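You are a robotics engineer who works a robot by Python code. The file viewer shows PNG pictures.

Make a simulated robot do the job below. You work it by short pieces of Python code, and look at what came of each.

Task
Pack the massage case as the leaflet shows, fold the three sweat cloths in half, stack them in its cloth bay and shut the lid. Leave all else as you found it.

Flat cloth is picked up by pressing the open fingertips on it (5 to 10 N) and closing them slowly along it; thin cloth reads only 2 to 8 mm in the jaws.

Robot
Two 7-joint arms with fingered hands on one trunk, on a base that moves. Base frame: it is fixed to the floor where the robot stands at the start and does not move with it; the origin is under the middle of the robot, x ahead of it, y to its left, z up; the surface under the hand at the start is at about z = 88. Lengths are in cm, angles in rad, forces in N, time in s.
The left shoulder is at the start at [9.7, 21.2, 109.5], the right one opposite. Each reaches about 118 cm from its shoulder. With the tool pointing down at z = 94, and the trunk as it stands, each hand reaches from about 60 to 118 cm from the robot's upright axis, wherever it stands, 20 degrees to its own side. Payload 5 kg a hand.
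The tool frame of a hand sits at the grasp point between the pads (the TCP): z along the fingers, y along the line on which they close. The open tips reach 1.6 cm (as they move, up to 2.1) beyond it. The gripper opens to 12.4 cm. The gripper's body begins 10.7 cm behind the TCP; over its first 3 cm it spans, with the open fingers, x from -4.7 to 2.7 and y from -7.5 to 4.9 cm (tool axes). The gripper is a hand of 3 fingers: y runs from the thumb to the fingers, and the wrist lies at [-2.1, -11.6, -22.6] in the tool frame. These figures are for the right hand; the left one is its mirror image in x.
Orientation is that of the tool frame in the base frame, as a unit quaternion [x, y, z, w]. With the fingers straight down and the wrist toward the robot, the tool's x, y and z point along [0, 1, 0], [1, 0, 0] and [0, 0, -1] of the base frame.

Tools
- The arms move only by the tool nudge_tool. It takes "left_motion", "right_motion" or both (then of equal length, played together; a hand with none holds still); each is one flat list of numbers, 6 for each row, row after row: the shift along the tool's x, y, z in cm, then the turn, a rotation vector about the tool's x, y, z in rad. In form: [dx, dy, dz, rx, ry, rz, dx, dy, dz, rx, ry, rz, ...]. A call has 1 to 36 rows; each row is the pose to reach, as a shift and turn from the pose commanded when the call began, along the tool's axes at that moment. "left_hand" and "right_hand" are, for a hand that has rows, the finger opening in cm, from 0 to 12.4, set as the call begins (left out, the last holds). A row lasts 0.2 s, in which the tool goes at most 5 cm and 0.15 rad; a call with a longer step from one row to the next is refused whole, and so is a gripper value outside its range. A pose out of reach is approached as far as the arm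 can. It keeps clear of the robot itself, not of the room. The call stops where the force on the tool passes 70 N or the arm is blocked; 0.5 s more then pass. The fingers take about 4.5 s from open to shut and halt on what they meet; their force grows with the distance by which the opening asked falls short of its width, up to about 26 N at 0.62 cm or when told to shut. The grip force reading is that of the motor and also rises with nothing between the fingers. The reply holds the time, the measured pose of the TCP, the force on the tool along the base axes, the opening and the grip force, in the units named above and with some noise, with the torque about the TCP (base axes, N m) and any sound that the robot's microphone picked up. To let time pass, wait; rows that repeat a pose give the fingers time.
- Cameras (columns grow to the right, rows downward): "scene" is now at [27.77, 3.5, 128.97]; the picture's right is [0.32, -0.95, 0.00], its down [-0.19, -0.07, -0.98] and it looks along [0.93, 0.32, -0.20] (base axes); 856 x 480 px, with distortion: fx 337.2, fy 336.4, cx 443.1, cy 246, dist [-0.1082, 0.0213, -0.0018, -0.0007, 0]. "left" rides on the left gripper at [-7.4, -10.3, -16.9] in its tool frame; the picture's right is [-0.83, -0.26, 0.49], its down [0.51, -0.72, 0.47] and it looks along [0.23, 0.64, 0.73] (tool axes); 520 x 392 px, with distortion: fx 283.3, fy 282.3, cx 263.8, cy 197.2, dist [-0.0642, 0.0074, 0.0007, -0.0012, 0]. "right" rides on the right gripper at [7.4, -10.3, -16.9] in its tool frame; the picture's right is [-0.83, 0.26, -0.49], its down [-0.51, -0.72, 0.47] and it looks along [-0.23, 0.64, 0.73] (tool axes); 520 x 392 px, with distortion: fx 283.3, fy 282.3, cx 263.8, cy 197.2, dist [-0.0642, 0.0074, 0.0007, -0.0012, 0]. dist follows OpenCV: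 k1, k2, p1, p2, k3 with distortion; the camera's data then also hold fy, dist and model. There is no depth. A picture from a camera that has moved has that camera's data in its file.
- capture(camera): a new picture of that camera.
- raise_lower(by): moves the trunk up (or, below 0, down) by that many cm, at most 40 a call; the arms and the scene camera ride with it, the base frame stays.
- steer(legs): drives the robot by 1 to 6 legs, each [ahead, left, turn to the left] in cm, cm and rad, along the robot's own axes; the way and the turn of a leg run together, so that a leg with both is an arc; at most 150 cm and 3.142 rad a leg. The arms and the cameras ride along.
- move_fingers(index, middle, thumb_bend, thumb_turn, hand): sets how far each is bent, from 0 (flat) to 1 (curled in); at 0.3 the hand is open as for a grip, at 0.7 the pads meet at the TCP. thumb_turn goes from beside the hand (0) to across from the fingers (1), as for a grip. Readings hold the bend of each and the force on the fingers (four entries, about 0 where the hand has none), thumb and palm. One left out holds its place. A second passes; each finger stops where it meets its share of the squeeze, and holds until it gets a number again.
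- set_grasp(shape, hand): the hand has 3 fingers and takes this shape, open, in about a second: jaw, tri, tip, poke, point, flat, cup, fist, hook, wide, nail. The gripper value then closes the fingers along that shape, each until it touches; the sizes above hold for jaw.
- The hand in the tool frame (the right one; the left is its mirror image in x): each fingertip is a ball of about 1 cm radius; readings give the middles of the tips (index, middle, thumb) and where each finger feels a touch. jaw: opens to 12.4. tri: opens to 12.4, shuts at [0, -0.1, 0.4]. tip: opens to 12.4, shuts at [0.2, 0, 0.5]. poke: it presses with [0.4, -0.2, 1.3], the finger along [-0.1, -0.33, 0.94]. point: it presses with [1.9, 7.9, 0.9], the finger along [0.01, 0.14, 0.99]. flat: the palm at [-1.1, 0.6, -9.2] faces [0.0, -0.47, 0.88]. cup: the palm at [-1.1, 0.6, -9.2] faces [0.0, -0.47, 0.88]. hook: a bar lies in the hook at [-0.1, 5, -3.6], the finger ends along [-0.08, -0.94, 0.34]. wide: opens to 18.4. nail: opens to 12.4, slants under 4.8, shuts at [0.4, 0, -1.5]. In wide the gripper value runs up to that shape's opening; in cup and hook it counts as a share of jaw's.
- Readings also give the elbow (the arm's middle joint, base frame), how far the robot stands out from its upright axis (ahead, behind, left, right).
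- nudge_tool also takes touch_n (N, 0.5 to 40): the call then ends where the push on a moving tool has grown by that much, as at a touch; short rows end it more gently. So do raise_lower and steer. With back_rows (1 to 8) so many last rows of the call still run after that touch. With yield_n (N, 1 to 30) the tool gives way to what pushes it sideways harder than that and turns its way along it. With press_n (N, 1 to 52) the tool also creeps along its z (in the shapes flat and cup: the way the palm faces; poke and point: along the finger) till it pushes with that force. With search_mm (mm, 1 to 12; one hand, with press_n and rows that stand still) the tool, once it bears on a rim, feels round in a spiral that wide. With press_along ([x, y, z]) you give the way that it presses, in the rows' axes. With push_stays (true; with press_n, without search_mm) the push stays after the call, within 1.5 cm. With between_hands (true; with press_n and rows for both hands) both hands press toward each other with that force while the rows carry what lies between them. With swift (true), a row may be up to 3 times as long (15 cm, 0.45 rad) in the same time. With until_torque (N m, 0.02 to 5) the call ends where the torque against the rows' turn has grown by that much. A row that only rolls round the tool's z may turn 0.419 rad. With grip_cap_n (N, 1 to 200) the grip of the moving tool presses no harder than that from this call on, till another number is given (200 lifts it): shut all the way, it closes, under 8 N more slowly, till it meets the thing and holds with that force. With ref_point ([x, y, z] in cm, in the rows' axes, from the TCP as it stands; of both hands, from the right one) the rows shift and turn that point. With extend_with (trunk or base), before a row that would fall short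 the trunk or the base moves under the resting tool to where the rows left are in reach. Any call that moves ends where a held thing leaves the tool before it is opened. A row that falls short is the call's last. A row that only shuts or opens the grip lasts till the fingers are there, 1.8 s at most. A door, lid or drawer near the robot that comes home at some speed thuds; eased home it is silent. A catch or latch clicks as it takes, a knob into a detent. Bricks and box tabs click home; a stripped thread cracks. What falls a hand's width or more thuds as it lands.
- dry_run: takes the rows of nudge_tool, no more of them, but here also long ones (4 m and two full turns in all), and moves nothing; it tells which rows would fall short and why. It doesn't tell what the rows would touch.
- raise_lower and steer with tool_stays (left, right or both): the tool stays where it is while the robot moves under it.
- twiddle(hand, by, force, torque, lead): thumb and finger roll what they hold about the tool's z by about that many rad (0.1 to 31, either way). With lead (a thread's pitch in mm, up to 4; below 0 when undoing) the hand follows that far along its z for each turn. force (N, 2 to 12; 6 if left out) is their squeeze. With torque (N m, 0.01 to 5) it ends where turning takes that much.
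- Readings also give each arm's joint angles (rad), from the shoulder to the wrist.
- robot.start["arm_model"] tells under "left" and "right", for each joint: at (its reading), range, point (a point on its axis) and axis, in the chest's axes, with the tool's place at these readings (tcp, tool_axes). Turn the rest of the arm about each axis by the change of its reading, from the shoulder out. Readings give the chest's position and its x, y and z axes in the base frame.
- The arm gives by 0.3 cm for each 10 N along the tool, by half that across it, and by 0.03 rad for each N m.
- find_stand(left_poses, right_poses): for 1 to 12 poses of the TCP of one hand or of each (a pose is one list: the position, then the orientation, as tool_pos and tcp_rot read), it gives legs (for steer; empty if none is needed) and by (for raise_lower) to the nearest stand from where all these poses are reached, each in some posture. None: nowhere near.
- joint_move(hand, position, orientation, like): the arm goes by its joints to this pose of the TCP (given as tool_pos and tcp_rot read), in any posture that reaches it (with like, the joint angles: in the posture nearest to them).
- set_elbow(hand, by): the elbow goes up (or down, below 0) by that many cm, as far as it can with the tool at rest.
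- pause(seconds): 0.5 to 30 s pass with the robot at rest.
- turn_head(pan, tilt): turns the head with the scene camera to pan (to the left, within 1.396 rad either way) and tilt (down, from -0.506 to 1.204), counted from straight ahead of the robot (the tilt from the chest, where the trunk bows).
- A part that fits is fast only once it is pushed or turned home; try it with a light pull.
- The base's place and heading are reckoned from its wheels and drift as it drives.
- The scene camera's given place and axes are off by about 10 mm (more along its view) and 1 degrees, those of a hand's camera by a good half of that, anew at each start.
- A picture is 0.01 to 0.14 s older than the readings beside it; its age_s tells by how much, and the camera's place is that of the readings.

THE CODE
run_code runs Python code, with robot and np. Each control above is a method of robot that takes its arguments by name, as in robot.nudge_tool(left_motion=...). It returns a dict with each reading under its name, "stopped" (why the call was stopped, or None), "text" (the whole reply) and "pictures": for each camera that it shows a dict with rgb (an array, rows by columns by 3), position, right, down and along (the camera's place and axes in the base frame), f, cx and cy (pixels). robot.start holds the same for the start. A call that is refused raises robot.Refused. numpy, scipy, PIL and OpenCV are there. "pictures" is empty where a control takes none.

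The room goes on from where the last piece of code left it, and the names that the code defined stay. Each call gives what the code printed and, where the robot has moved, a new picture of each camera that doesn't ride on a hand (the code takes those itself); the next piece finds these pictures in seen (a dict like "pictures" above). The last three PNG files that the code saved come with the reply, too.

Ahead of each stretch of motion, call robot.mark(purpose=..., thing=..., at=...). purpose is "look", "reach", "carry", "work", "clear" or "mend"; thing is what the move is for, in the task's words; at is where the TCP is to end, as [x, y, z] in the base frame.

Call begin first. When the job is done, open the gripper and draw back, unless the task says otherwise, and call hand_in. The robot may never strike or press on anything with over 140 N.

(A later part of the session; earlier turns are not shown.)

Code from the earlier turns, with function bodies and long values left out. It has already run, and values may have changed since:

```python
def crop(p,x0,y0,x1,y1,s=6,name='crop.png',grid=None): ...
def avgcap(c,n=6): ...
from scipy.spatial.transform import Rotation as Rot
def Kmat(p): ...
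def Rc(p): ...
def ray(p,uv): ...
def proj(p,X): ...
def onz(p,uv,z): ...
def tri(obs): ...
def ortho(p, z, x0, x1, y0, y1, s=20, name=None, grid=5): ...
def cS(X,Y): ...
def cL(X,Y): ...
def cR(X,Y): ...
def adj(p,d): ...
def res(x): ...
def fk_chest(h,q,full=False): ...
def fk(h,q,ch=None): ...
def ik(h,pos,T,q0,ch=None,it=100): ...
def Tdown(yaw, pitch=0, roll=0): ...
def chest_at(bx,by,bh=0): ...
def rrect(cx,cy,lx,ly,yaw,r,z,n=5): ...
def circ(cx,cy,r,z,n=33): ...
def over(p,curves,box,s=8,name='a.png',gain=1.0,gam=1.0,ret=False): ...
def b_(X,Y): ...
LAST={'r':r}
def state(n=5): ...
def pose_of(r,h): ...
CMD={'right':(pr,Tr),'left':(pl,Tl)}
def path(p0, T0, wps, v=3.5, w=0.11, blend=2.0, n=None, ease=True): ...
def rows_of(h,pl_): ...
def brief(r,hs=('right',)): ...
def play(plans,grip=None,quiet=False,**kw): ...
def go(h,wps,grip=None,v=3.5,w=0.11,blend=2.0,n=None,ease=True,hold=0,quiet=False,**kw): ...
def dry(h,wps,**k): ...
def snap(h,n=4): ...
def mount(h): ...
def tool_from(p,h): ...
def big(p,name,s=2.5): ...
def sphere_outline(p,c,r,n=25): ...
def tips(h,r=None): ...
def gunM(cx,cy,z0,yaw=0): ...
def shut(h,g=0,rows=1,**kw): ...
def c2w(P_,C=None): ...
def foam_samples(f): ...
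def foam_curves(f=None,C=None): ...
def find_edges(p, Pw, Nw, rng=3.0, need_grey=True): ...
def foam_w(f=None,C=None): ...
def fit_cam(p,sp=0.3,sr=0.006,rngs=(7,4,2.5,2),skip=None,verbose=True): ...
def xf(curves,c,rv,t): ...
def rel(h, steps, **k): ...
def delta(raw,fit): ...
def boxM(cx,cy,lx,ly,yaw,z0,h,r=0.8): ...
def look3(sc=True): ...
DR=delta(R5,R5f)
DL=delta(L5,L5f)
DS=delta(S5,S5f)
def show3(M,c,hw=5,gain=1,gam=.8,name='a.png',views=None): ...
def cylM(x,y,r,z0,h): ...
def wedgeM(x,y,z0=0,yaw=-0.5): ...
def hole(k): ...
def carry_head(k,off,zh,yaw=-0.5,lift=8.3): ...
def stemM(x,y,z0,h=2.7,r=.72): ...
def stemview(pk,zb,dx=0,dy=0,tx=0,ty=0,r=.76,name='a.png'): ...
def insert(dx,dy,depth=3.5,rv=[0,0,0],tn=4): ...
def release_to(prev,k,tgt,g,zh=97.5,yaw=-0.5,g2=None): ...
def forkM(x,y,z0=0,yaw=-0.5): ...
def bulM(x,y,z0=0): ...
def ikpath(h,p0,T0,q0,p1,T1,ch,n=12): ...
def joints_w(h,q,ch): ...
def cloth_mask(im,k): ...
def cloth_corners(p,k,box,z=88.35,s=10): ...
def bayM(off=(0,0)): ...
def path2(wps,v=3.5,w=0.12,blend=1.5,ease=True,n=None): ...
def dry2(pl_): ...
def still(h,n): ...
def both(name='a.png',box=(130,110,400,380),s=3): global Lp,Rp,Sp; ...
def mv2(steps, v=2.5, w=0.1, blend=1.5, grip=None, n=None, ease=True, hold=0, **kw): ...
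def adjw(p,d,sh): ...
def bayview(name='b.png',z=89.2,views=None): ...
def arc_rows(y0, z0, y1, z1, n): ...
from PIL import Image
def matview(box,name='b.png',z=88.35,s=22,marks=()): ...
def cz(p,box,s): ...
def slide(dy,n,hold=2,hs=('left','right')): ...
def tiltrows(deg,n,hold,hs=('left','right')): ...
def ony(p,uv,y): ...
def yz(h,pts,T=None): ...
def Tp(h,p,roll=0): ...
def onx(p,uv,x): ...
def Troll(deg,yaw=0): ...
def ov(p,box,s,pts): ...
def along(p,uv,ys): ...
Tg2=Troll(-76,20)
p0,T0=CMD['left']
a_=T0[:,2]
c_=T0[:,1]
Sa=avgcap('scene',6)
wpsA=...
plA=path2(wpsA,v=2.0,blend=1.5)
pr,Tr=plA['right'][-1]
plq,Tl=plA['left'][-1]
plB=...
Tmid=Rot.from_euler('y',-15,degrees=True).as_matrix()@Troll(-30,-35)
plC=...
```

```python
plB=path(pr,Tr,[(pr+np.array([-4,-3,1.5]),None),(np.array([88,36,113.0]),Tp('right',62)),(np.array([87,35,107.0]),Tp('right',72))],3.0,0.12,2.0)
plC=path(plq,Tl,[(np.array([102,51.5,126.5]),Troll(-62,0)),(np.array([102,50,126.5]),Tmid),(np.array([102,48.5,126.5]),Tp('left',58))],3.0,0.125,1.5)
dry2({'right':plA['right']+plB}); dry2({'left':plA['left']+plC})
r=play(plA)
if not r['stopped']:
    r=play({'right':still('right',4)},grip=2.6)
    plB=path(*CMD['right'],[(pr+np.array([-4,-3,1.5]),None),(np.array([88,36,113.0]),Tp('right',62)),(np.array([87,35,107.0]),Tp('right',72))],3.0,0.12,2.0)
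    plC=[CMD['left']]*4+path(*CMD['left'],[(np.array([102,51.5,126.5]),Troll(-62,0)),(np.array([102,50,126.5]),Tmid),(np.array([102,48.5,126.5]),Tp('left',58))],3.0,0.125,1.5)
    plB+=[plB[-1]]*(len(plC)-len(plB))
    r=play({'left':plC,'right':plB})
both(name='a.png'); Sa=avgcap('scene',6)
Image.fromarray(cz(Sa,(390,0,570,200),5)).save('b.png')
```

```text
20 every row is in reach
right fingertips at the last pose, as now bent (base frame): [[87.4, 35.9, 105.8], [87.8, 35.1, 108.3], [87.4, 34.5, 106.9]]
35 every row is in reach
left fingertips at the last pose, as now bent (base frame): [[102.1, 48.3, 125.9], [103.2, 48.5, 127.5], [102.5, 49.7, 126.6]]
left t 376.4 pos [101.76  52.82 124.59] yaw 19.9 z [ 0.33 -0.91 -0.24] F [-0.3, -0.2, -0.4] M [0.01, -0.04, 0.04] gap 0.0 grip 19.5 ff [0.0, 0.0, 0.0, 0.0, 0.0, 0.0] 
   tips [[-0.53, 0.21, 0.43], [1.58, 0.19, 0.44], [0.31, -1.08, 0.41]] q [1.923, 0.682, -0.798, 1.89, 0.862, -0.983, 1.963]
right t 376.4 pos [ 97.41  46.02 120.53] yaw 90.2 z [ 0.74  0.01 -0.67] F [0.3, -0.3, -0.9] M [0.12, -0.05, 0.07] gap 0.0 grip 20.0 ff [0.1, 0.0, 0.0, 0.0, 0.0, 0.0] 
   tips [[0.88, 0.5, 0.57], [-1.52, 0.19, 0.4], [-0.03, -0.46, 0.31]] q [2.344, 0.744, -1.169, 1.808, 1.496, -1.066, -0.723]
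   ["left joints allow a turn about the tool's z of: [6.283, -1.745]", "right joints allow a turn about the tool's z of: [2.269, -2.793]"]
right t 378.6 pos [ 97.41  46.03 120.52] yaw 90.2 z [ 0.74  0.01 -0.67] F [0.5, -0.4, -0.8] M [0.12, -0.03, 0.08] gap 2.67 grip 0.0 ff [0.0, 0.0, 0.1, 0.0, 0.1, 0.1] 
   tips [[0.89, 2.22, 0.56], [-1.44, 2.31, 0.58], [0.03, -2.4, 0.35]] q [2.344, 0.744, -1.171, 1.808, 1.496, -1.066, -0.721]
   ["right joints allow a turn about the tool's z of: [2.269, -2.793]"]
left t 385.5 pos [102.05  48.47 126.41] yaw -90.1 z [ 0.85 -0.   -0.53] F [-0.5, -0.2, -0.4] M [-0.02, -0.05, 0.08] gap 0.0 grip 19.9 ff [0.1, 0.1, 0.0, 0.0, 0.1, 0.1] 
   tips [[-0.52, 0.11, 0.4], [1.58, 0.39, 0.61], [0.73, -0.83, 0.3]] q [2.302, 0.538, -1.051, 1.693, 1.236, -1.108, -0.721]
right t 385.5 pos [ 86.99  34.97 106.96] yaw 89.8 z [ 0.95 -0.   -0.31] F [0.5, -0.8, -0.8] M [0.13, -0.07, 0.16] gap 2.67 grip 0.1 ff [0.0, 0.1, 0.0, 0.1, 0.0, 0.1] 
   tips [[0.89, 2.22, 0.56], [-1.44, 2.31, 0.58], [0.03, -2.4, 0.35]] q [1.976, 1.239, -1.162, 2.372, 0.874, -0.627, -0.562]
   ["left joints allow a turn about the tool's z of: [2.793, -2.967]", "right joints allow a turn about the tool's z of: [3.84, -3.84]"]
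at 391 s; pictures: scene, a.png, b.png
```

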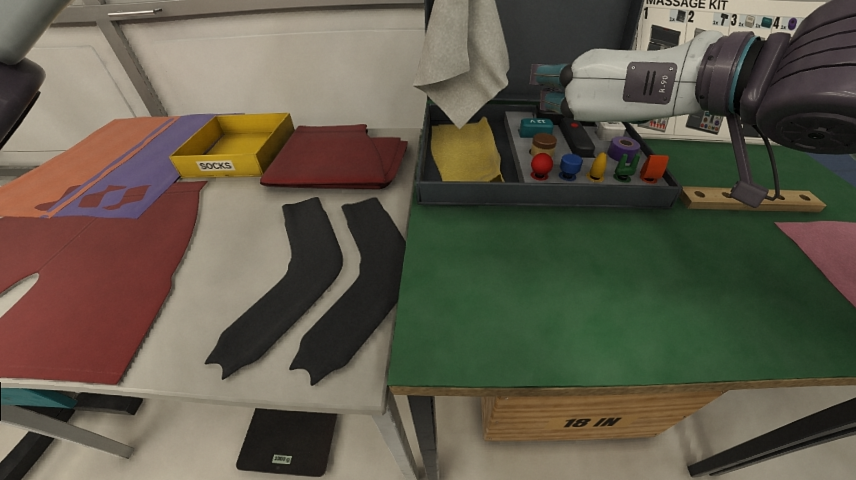

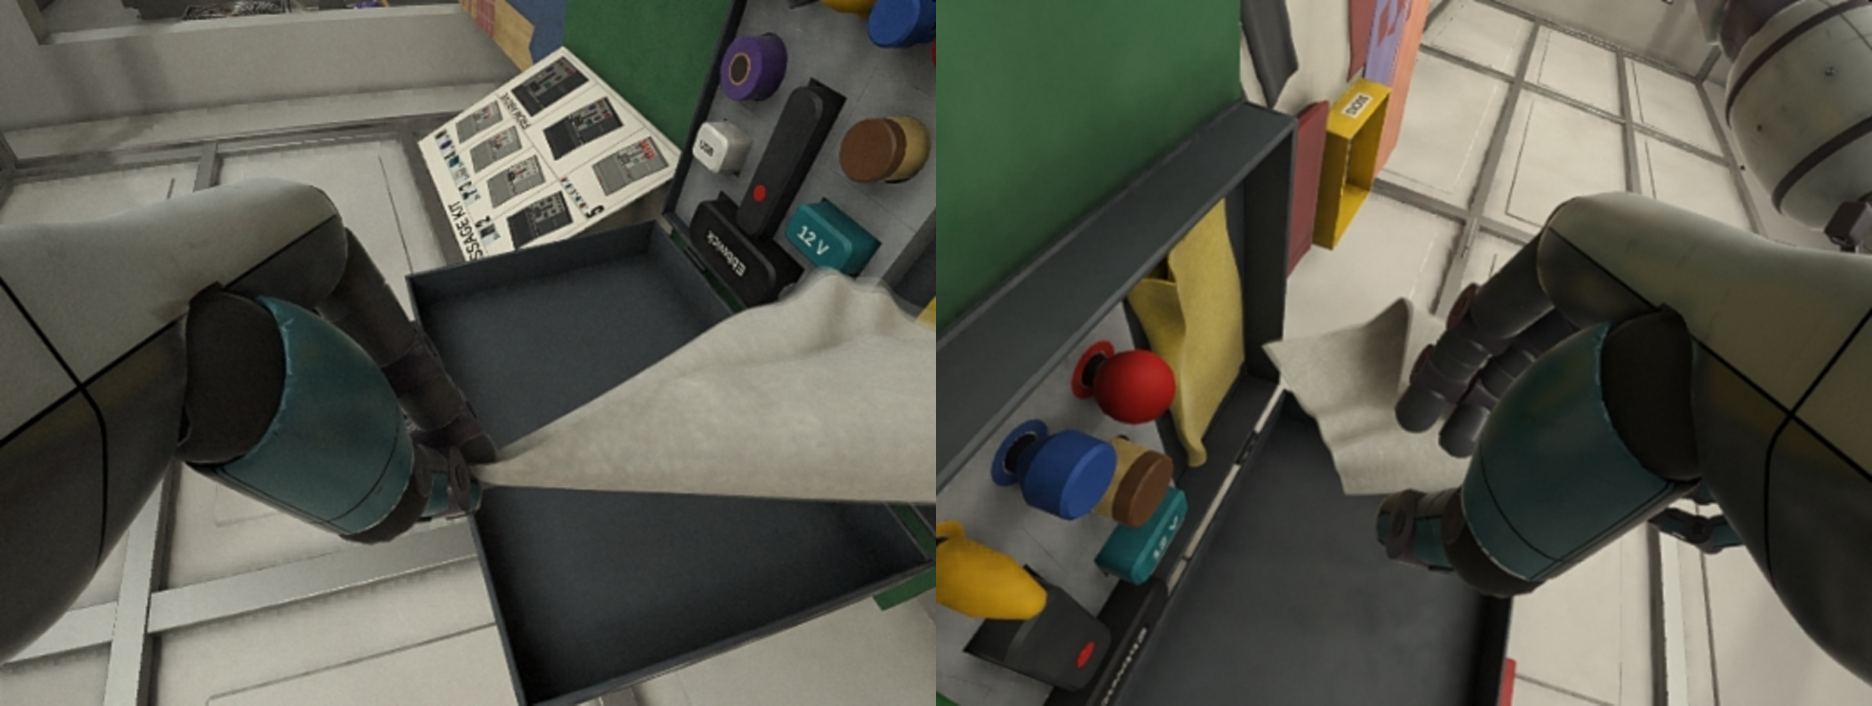

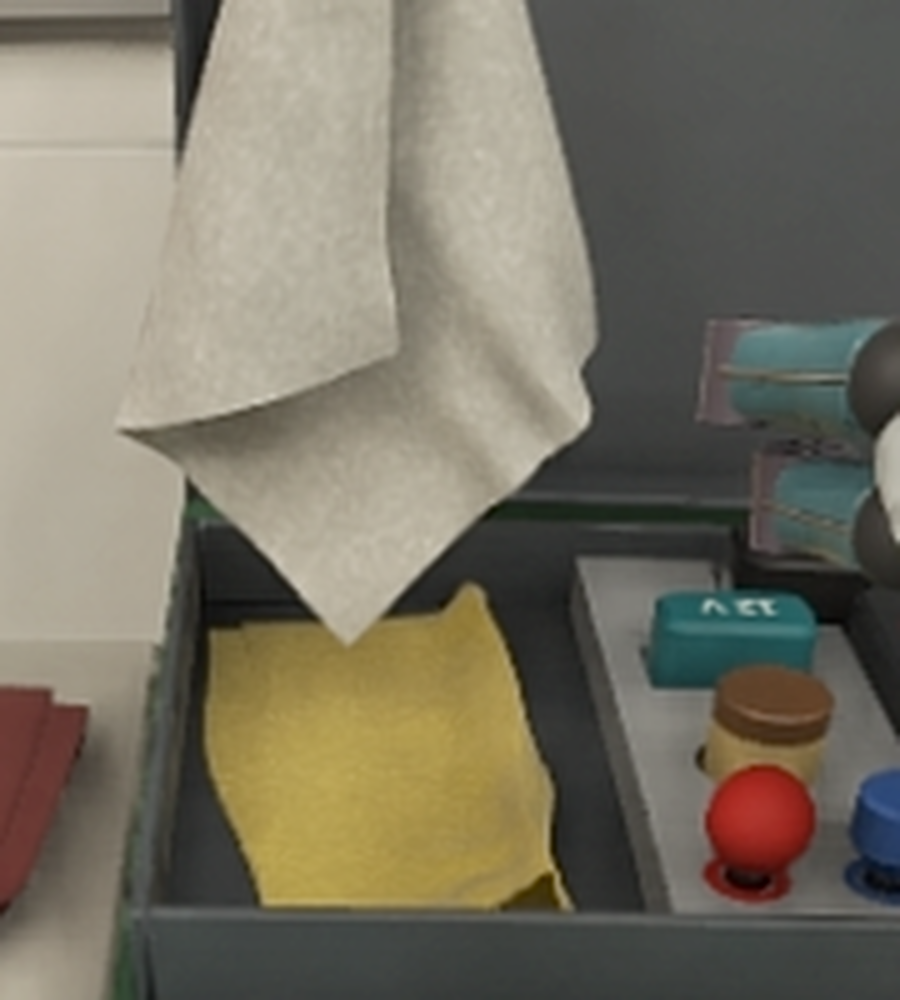

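```python
both(name='a.png'); Sa=avgcap('scene',4)
Lw,Rw,Sw=adjw(Lp,DL,[0.5,0.55,0]),adj(Rp,DR),adj(Sa,DS)
Image.fromarray(np.hstack([cz(Sa,(400,0,540,140),6),cz(Rp,(170,150,310,290),6)])).save('b.png')
print('left fold',tri([(Sw,(414,86)),(Rw,(261,165.5))]))
print('bottom',tri([(Sw,(459.5,129)),(Rw,(183,192))]))
for x in (94,96,98,100,102):
    P=onx(Sw,(469.3,70.5),x); print(P.round(1),np.linalg.norm(P-CMD['left'][0]).round(1),'L',proj(Lw,P).round(0),'R',proj(Rw,P).round(0))
for x in (96,98,100,102):
    P=onx(Sw,(468,10),x); print(P.round(1),'L',proj(Lw,P).round(0))
```

```text
left fold (array([ 99.45,  56.5 , 103.11]), [array([-0.2,  0.8]), array([0.6, 0.6])])
bottom (array([102.28,  48.7 ,  93.95]), [array([-0.2,  1.2]), array([1.2, 1.1])])
[ 94.   48.  107.3] 20.7 L [523. 132.] R [285. 193.]
[ 96.   47.8 106.7] 20.6 L [510. 152.] R [276. 202.]
[ 98.   47.6 106.1] 20.7 L [499. 169.] R [267. 210.]
[100.   47.5 105.5] 21.0 L [489. 184.] R [259. 218.]
[102.   47.3 104.9] 21.6 L [480. 197.] R [252. 225.]
[ 96.   48.3 114.8] L [428. 173.]
[ 98.   48.2 114.4] L [418. 192.]
[100.   48.  114.1] L [410. 208.]
[102.   47.9 113.8] L [403. 221.]
at 391 s; pictures: a.png, b.png
```

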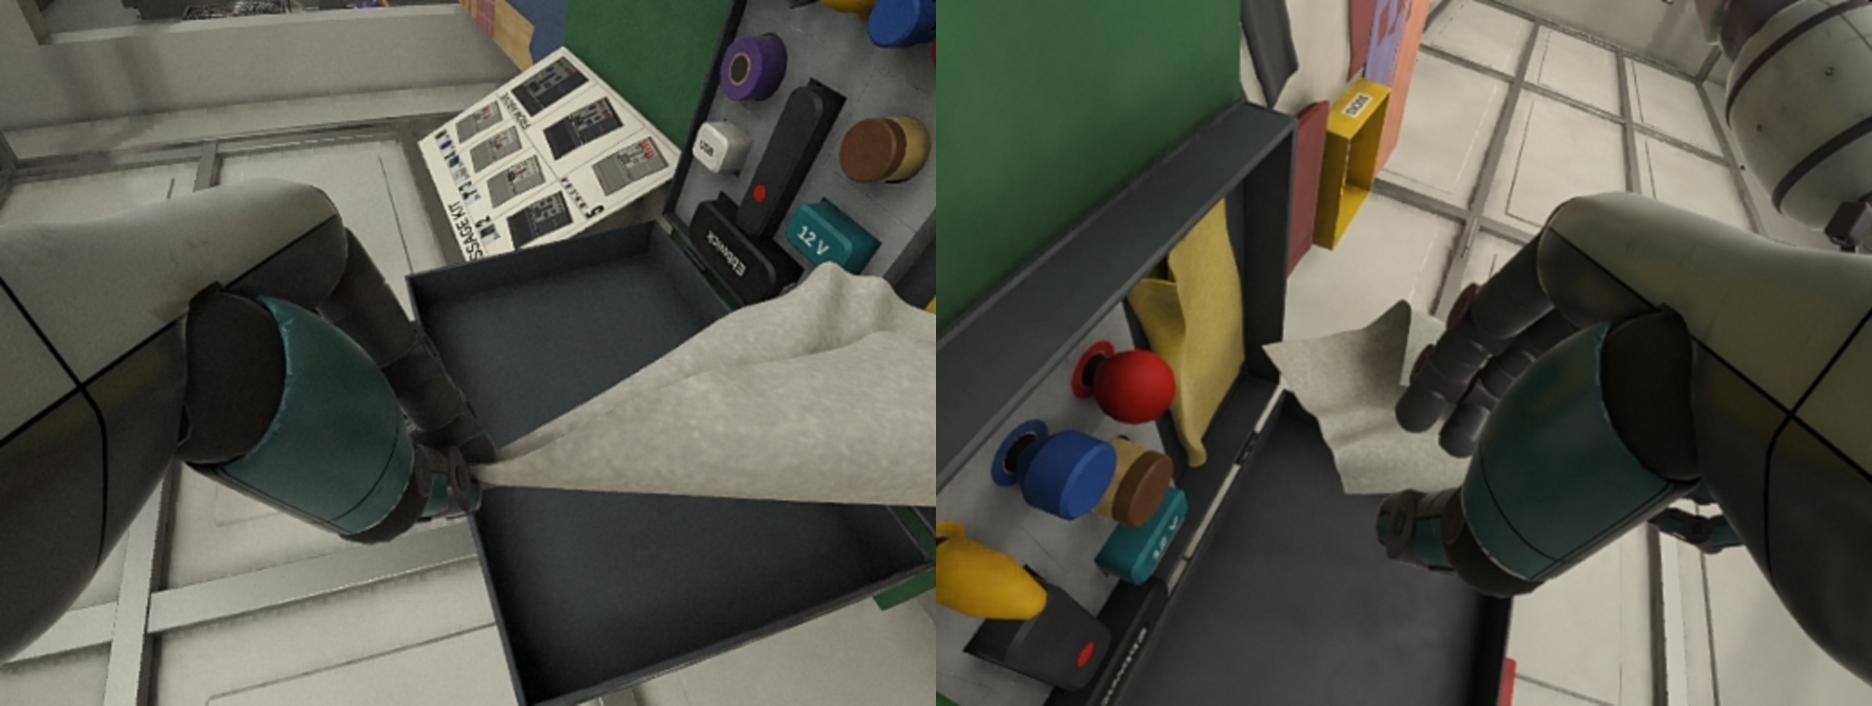

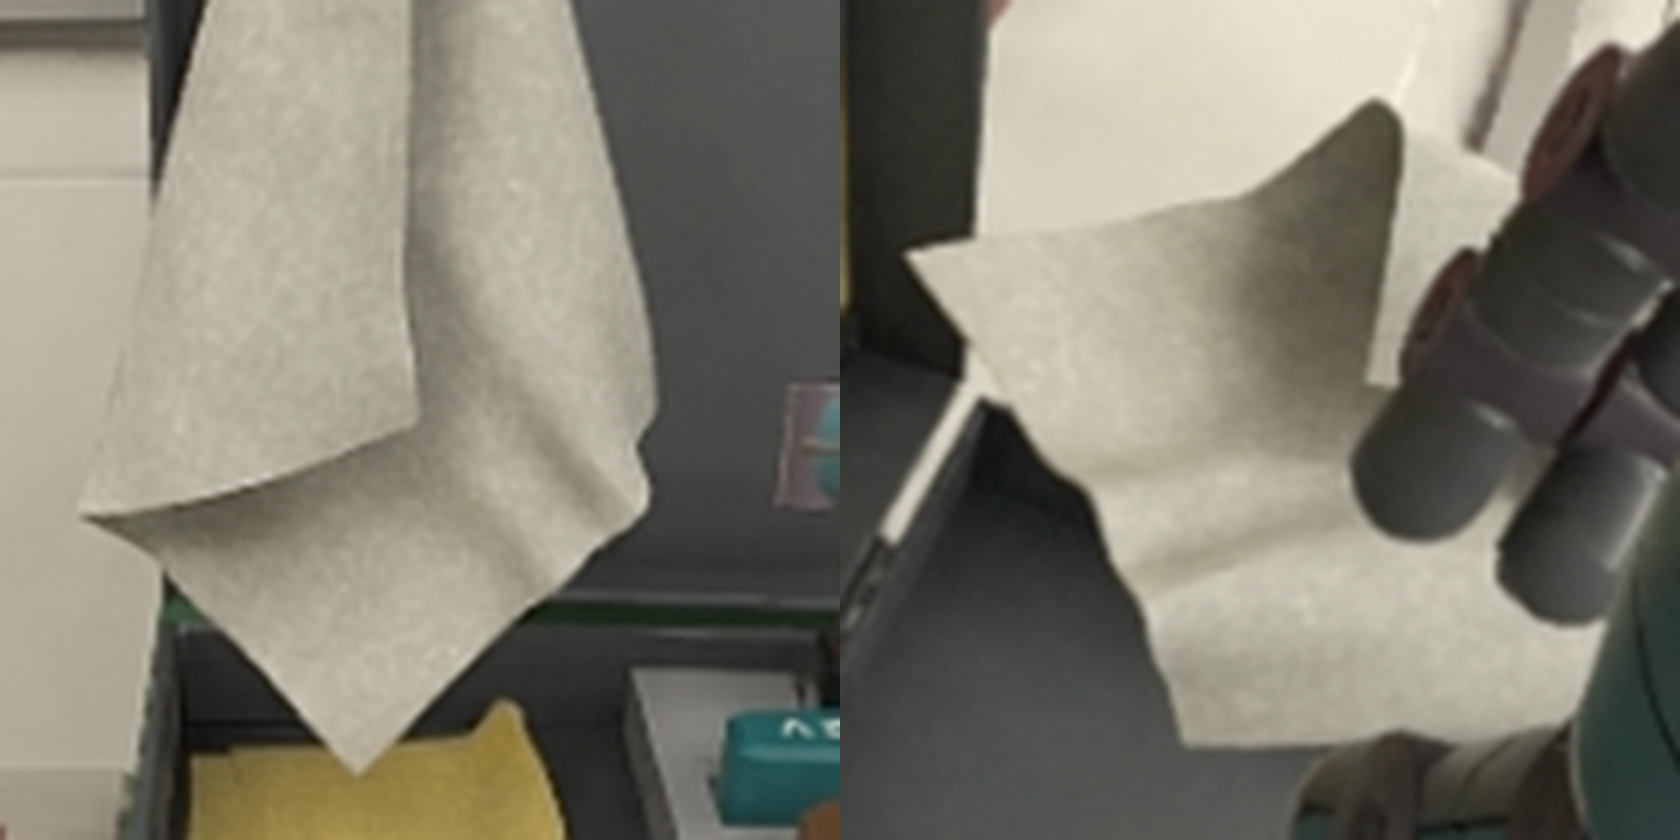

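```python
robot.mark(purpose='mend',thing='grey sweat cloth (take its second corner)',at=[98.7,50.1,107.1])
FR,e=tri([(Sw,(469.3,70.5)),(Rw,(257.8,213.8)),(Lw,(495,183))]); print(FR,e)
Tr2=Rot.from_euler('z',55,degrees=True).as_matrix()@Tp('right',82)
def tcp_for_thumb(x,y,z,T=Tr2,half=2.65): return np.array([x,y,z])+half*T[:,1]-0.35*T[:,2]
wps=[(tcp_for_thumb(97.8,42.6,107.4),Tr2)]
pl_=path(*CMD['right'],wps,3.0,0.12)
dry2({'right':pl_+path(*pl_[-1],[(tcp_for_thumb(100.6,46.0,107.1),None),(tcp_for_thumb(101.0,48.9,107.0),None)],2.0)})
print(LAST['r']['right_elbow'])
r=play({'right':pl_},grip=3.2); print(r['right_elbow'])
both(name='a.png'); Sa=avgcap('scene',4)
Image.fromarray(np.hstack([cz(Sa,(400,0,540,140),6),cz(Rp,(170,150,310,290),6)])).save('b.png')
```

```text
[ 99.7   47.67 105.3 ] [array([-1. ,  1.8]), array([1.2, 1.2]), array([-1.2, -0.5])]
17 every row is in reach
right fingertips at the last pose, as now bent (base frame): [[97.0, 51.7, 106.1], [97.1, 52.0, 108.5], [100.8, 49.1, 107.0]]
[44.0, -13.88, 107.19]
right t 393.9 pos [ 95.35  43.91 107.48] yaw 145.2 z [ 0.57  0.81 -0.14] F [0.6, -0.6, -1.7] M [0.32, 0.0, 0.15] gap 3.15 grip 0.1 ff [0.1, 0.0, 0.0, 0.0, 0.0, 0.0] 
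   tips [[0.86, 2.46, 0.56], [-1.52, 2.57, 0.42], [-0.01, -2.72, 0.46]] q [1.707, 0.808, -0.794, 1.665, 2.433, -1.082, -2.51]
   ["right joints allow a turn about the tool's z of: [2.618, -1.222]"]
[57.57, -2.7, 95.81]
at 394 s; pictures: scene, a.png, b.png
```

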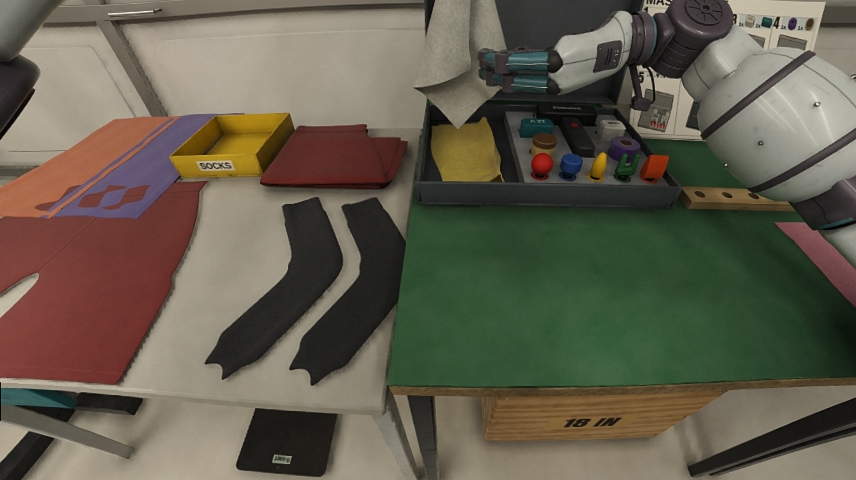

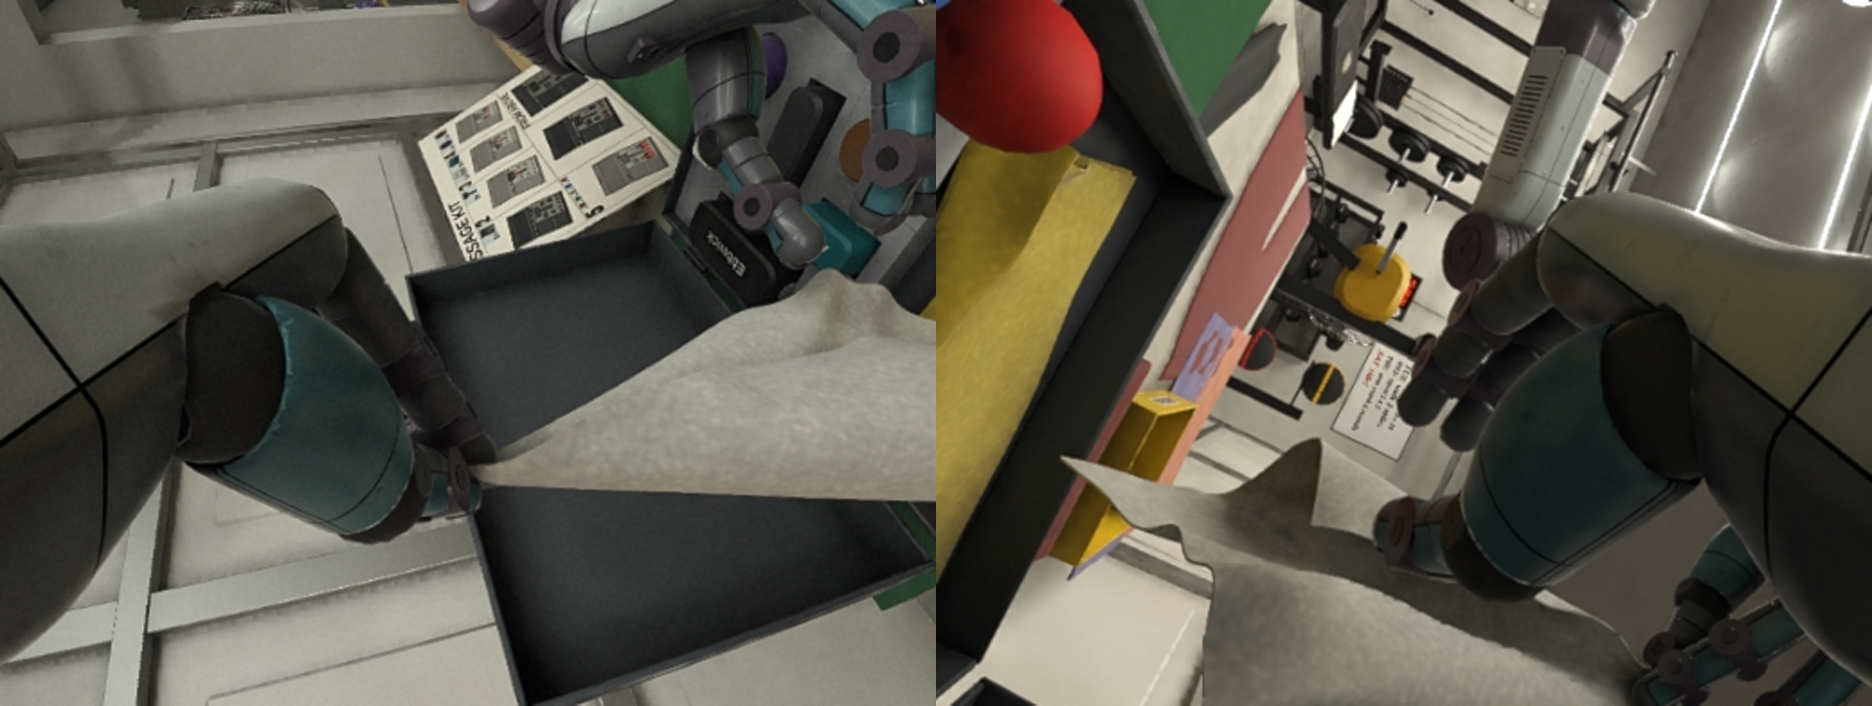

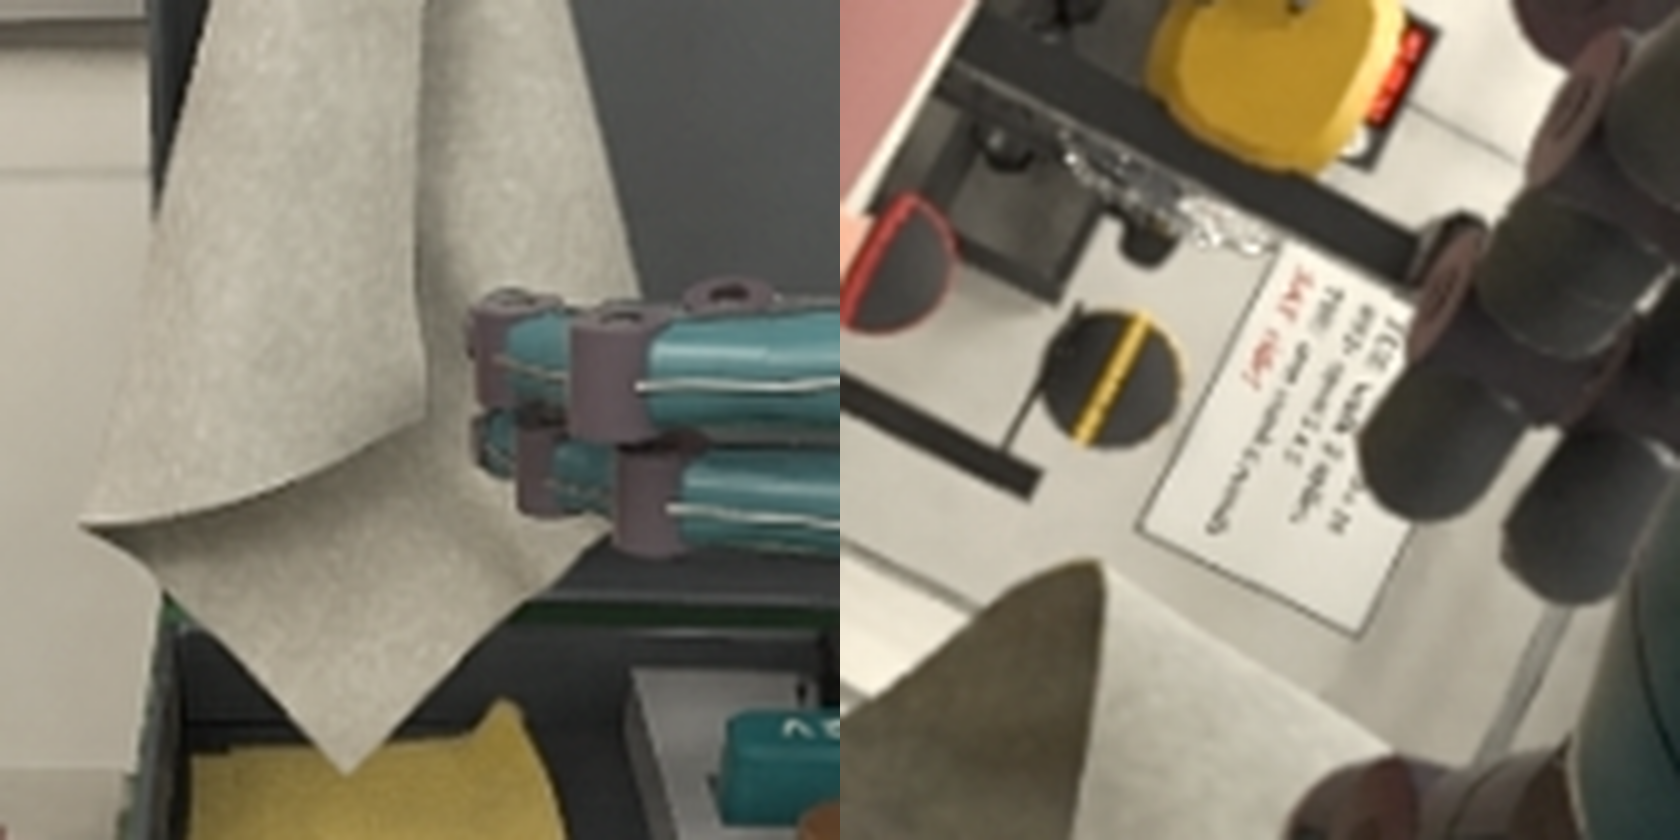

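```python
r=robot.set_elbow(hand='right',by=6); LAST['r']=r; CMD['right']=pose_of(r,'right'); brief(r); print(r['right_elbow'])
both(name='a.png'); Sa=avgcap('scene',4)
Lw,Rw,Sw=adjw(Lp,DL,[0.5,0.55,0]),adj(Rp,DR),adj(Sa,DS)
Image.fromarray(np.hstack([cz(Sa,(400,0,540,140),6),cz(Rp,(140,220,280,360),6)])).save('b.png')
```

```text
right t 395.6 pos [ 95.42  43.88 107.47] yaw 145.2 z [ 0.57  0.81 -0.14] F [0.9, -0.1, -2.3] M [0.39, 0.0, 0.16] gap 3.15 grip 0.1 ff [0.1, 0.1, 0.0, 0.0, 0.0, 0.1] 
   tips [[0.86, 2.46, 0.56], [-1.52, 2.57, 0.42], [-0.01, -2.72, 0.46]] q [1.887, 0.895, -1.079, 1.662, 2.649, -0.993, -2.667]
[56.98, -5.2, 101.79]
at 396 s; pictures: scene, a.png, b.png
```

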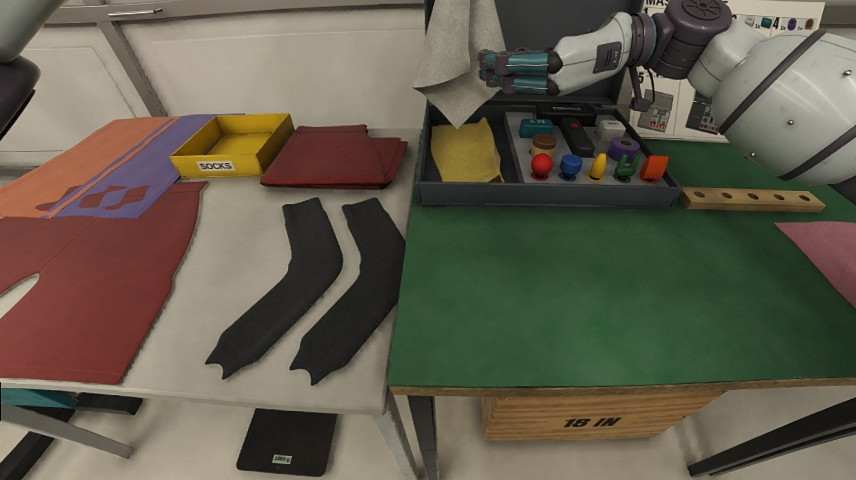

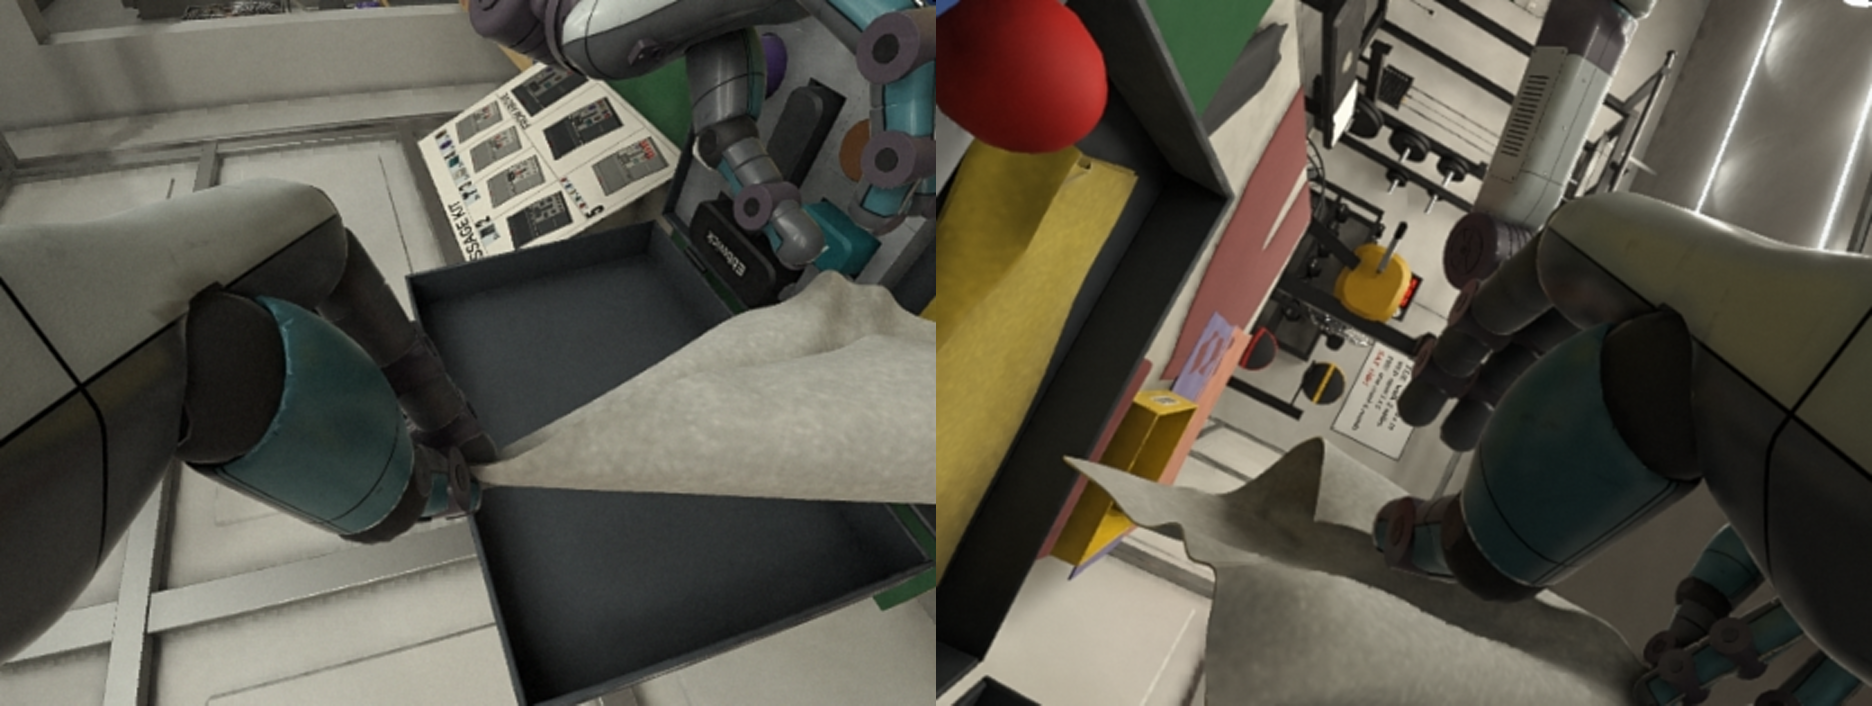

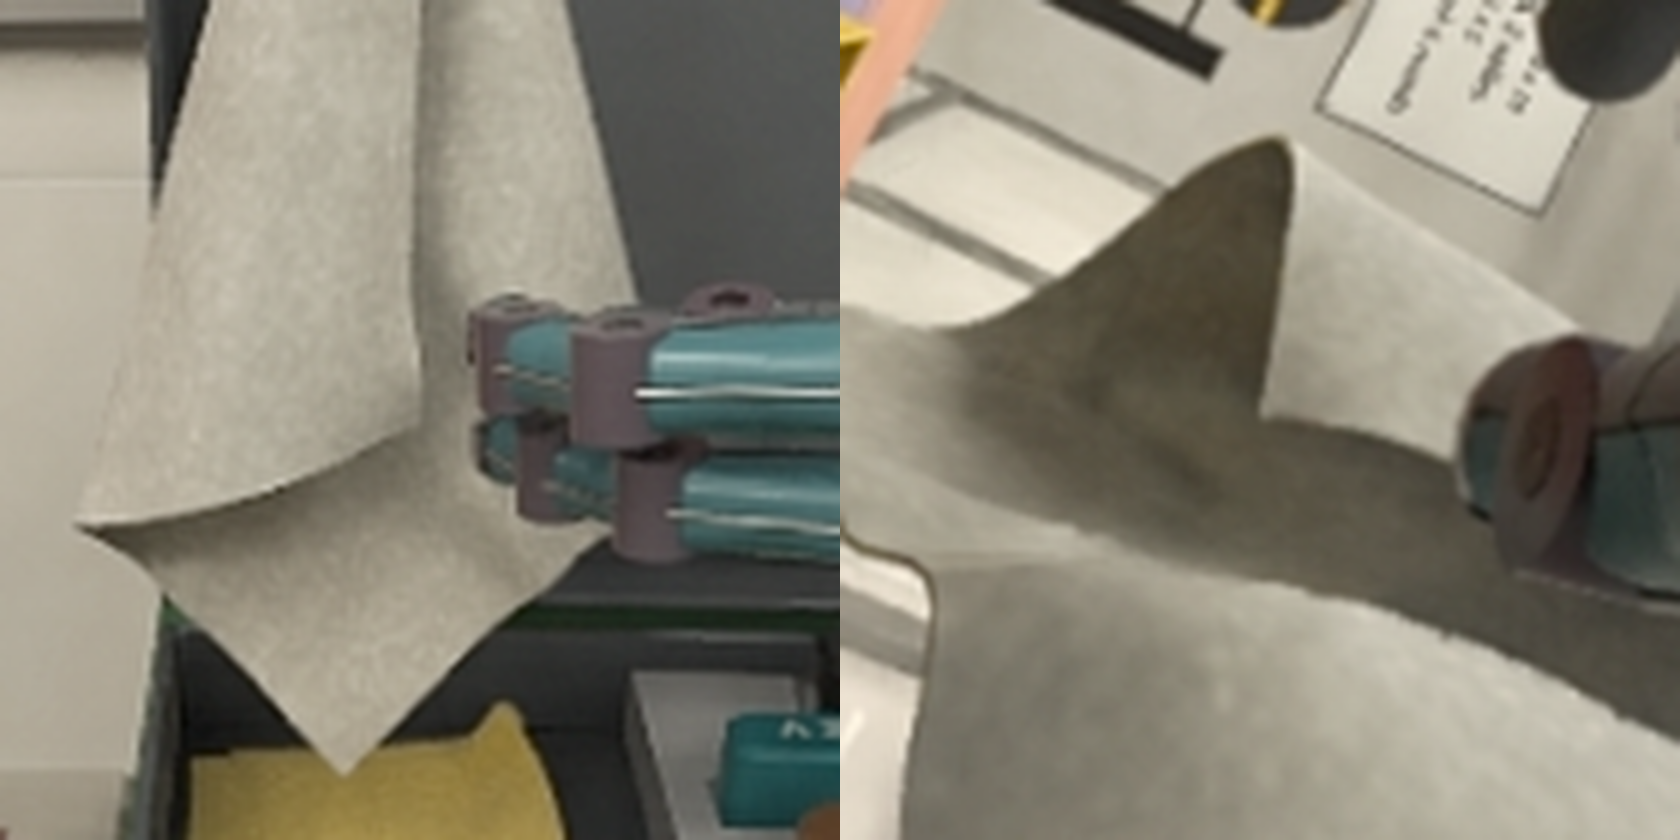

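```python
FR,e=tri([(Sw,(469.7,70.3)),(Rw,(210.3,289.5))]); print(FR,e)
for uv in [(228,291.5),(242,297)]: print('edge',[ony(Rw,uv,y).round(1) for y in (47.6,48.0)])
for uv in [(180,308),(210,317),(235,323),(270,339)]: print('bulge',[ony(Rw,uv,y).round(1) for y in (43,45,47)])
print(tri([(Rw,(154,317)),(Lw,(462,150))]))
pl_=path(*CMD['right'],[(tcp_for_thumb(100.2,45.8,107.2),None),(tcp_for_thumb(100.8,48.9,107.0),None)],1.2,blend=0.7)
dry2({'right':pl_})
```

```text
[100.19  47.43 105.32] [array([-0.3,  1.4]), array([1.9, 1.8])]
edge [array([ 99.7,  47.6, 106.6]), array([ 99.8,  48. , 106.6])]
edge [array([ 99.7,  47.6, 107.8]), array([ 99.8,  48. , 107.9])]
bulge [array([100.8,  43. , 103.4]), array([101.6,  45. , 103.5]), array([102.3,  47. , 103.5])]
bulge [array([100.6,  43. , 105.5]), array([101.3,  45. , 105.8]), array([102. ,  47. , 106.1])]
bulge [array([100.3,  43. , 107.2]), array([101. ,  45. , 107.7]), array([101.7,  47. , 108.2])]
bulge [array([100.4,  43. , 110. ]), array([101.1,  45. , 110.7]), array([101.8,  47. , 111.5])]
(array([101.46,  41.55, 102.16]), [array([0.1, 0.4]), array([ 0.2, -0.1])])
8 every row is in reach
right fingertips at the last pose, as now bent (base frame): [[96.6, 51.8, 106.1], [96.7, 52.2, 108.4], [100.8, 48.9, 107.0]]
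at 396 s; pictures: scene
```

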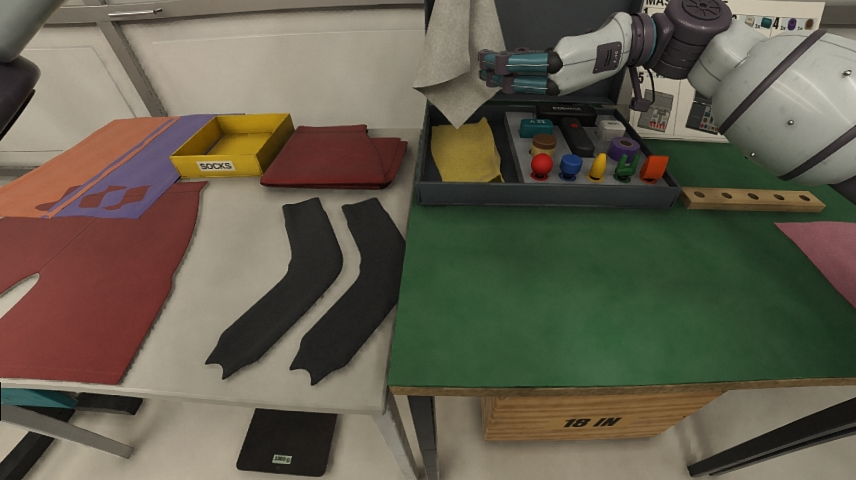

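```python
r=go('right',[(tcp_for_thumb(101.3,45.5,107.2),None),(tcp_for_thumb(101.6,48.7,107.0),None)],v=1.1,blend=0.6); print(r['right_elbow'])
both(name='a.png'); Sa=avgcap('scene',4)
Image.fromarray(np.hstack([cz(Sa,(400,0,540,140),6),cz(Rp,(170,180,310,320),6)])).save('b.png')
Image.fromarray(cz(Lp,(380,90,520,260),6)).save('c.png')
```

```text
right t 398.0 pos [ 99.21  49.94 107.03] yaw 145.2 z [ 0.57  0.81 -0.14] F [1.0, -0.3, -2.0] M [0.36, 0.01, 0.17] gap 3.15 grip 0.0 ff [0.0, 0.1, 0.1, 0.1, 0.0, 0.1] 
   tips [[0.86, 2.46, 0.56], [-1.52, 2.57, 0.42], [-0.01, -2.72, 0.46]] q [1.775, 0.686, -0.874, 1.562, 2.395, -1.045, -2.522]
   ["right joints allow a turn about the tool's z of: [2.618, -1.396]"]
[62.0, 1.9, 96.31]
at 400 s; pictures: scene, a.png, b.png, c.png
```

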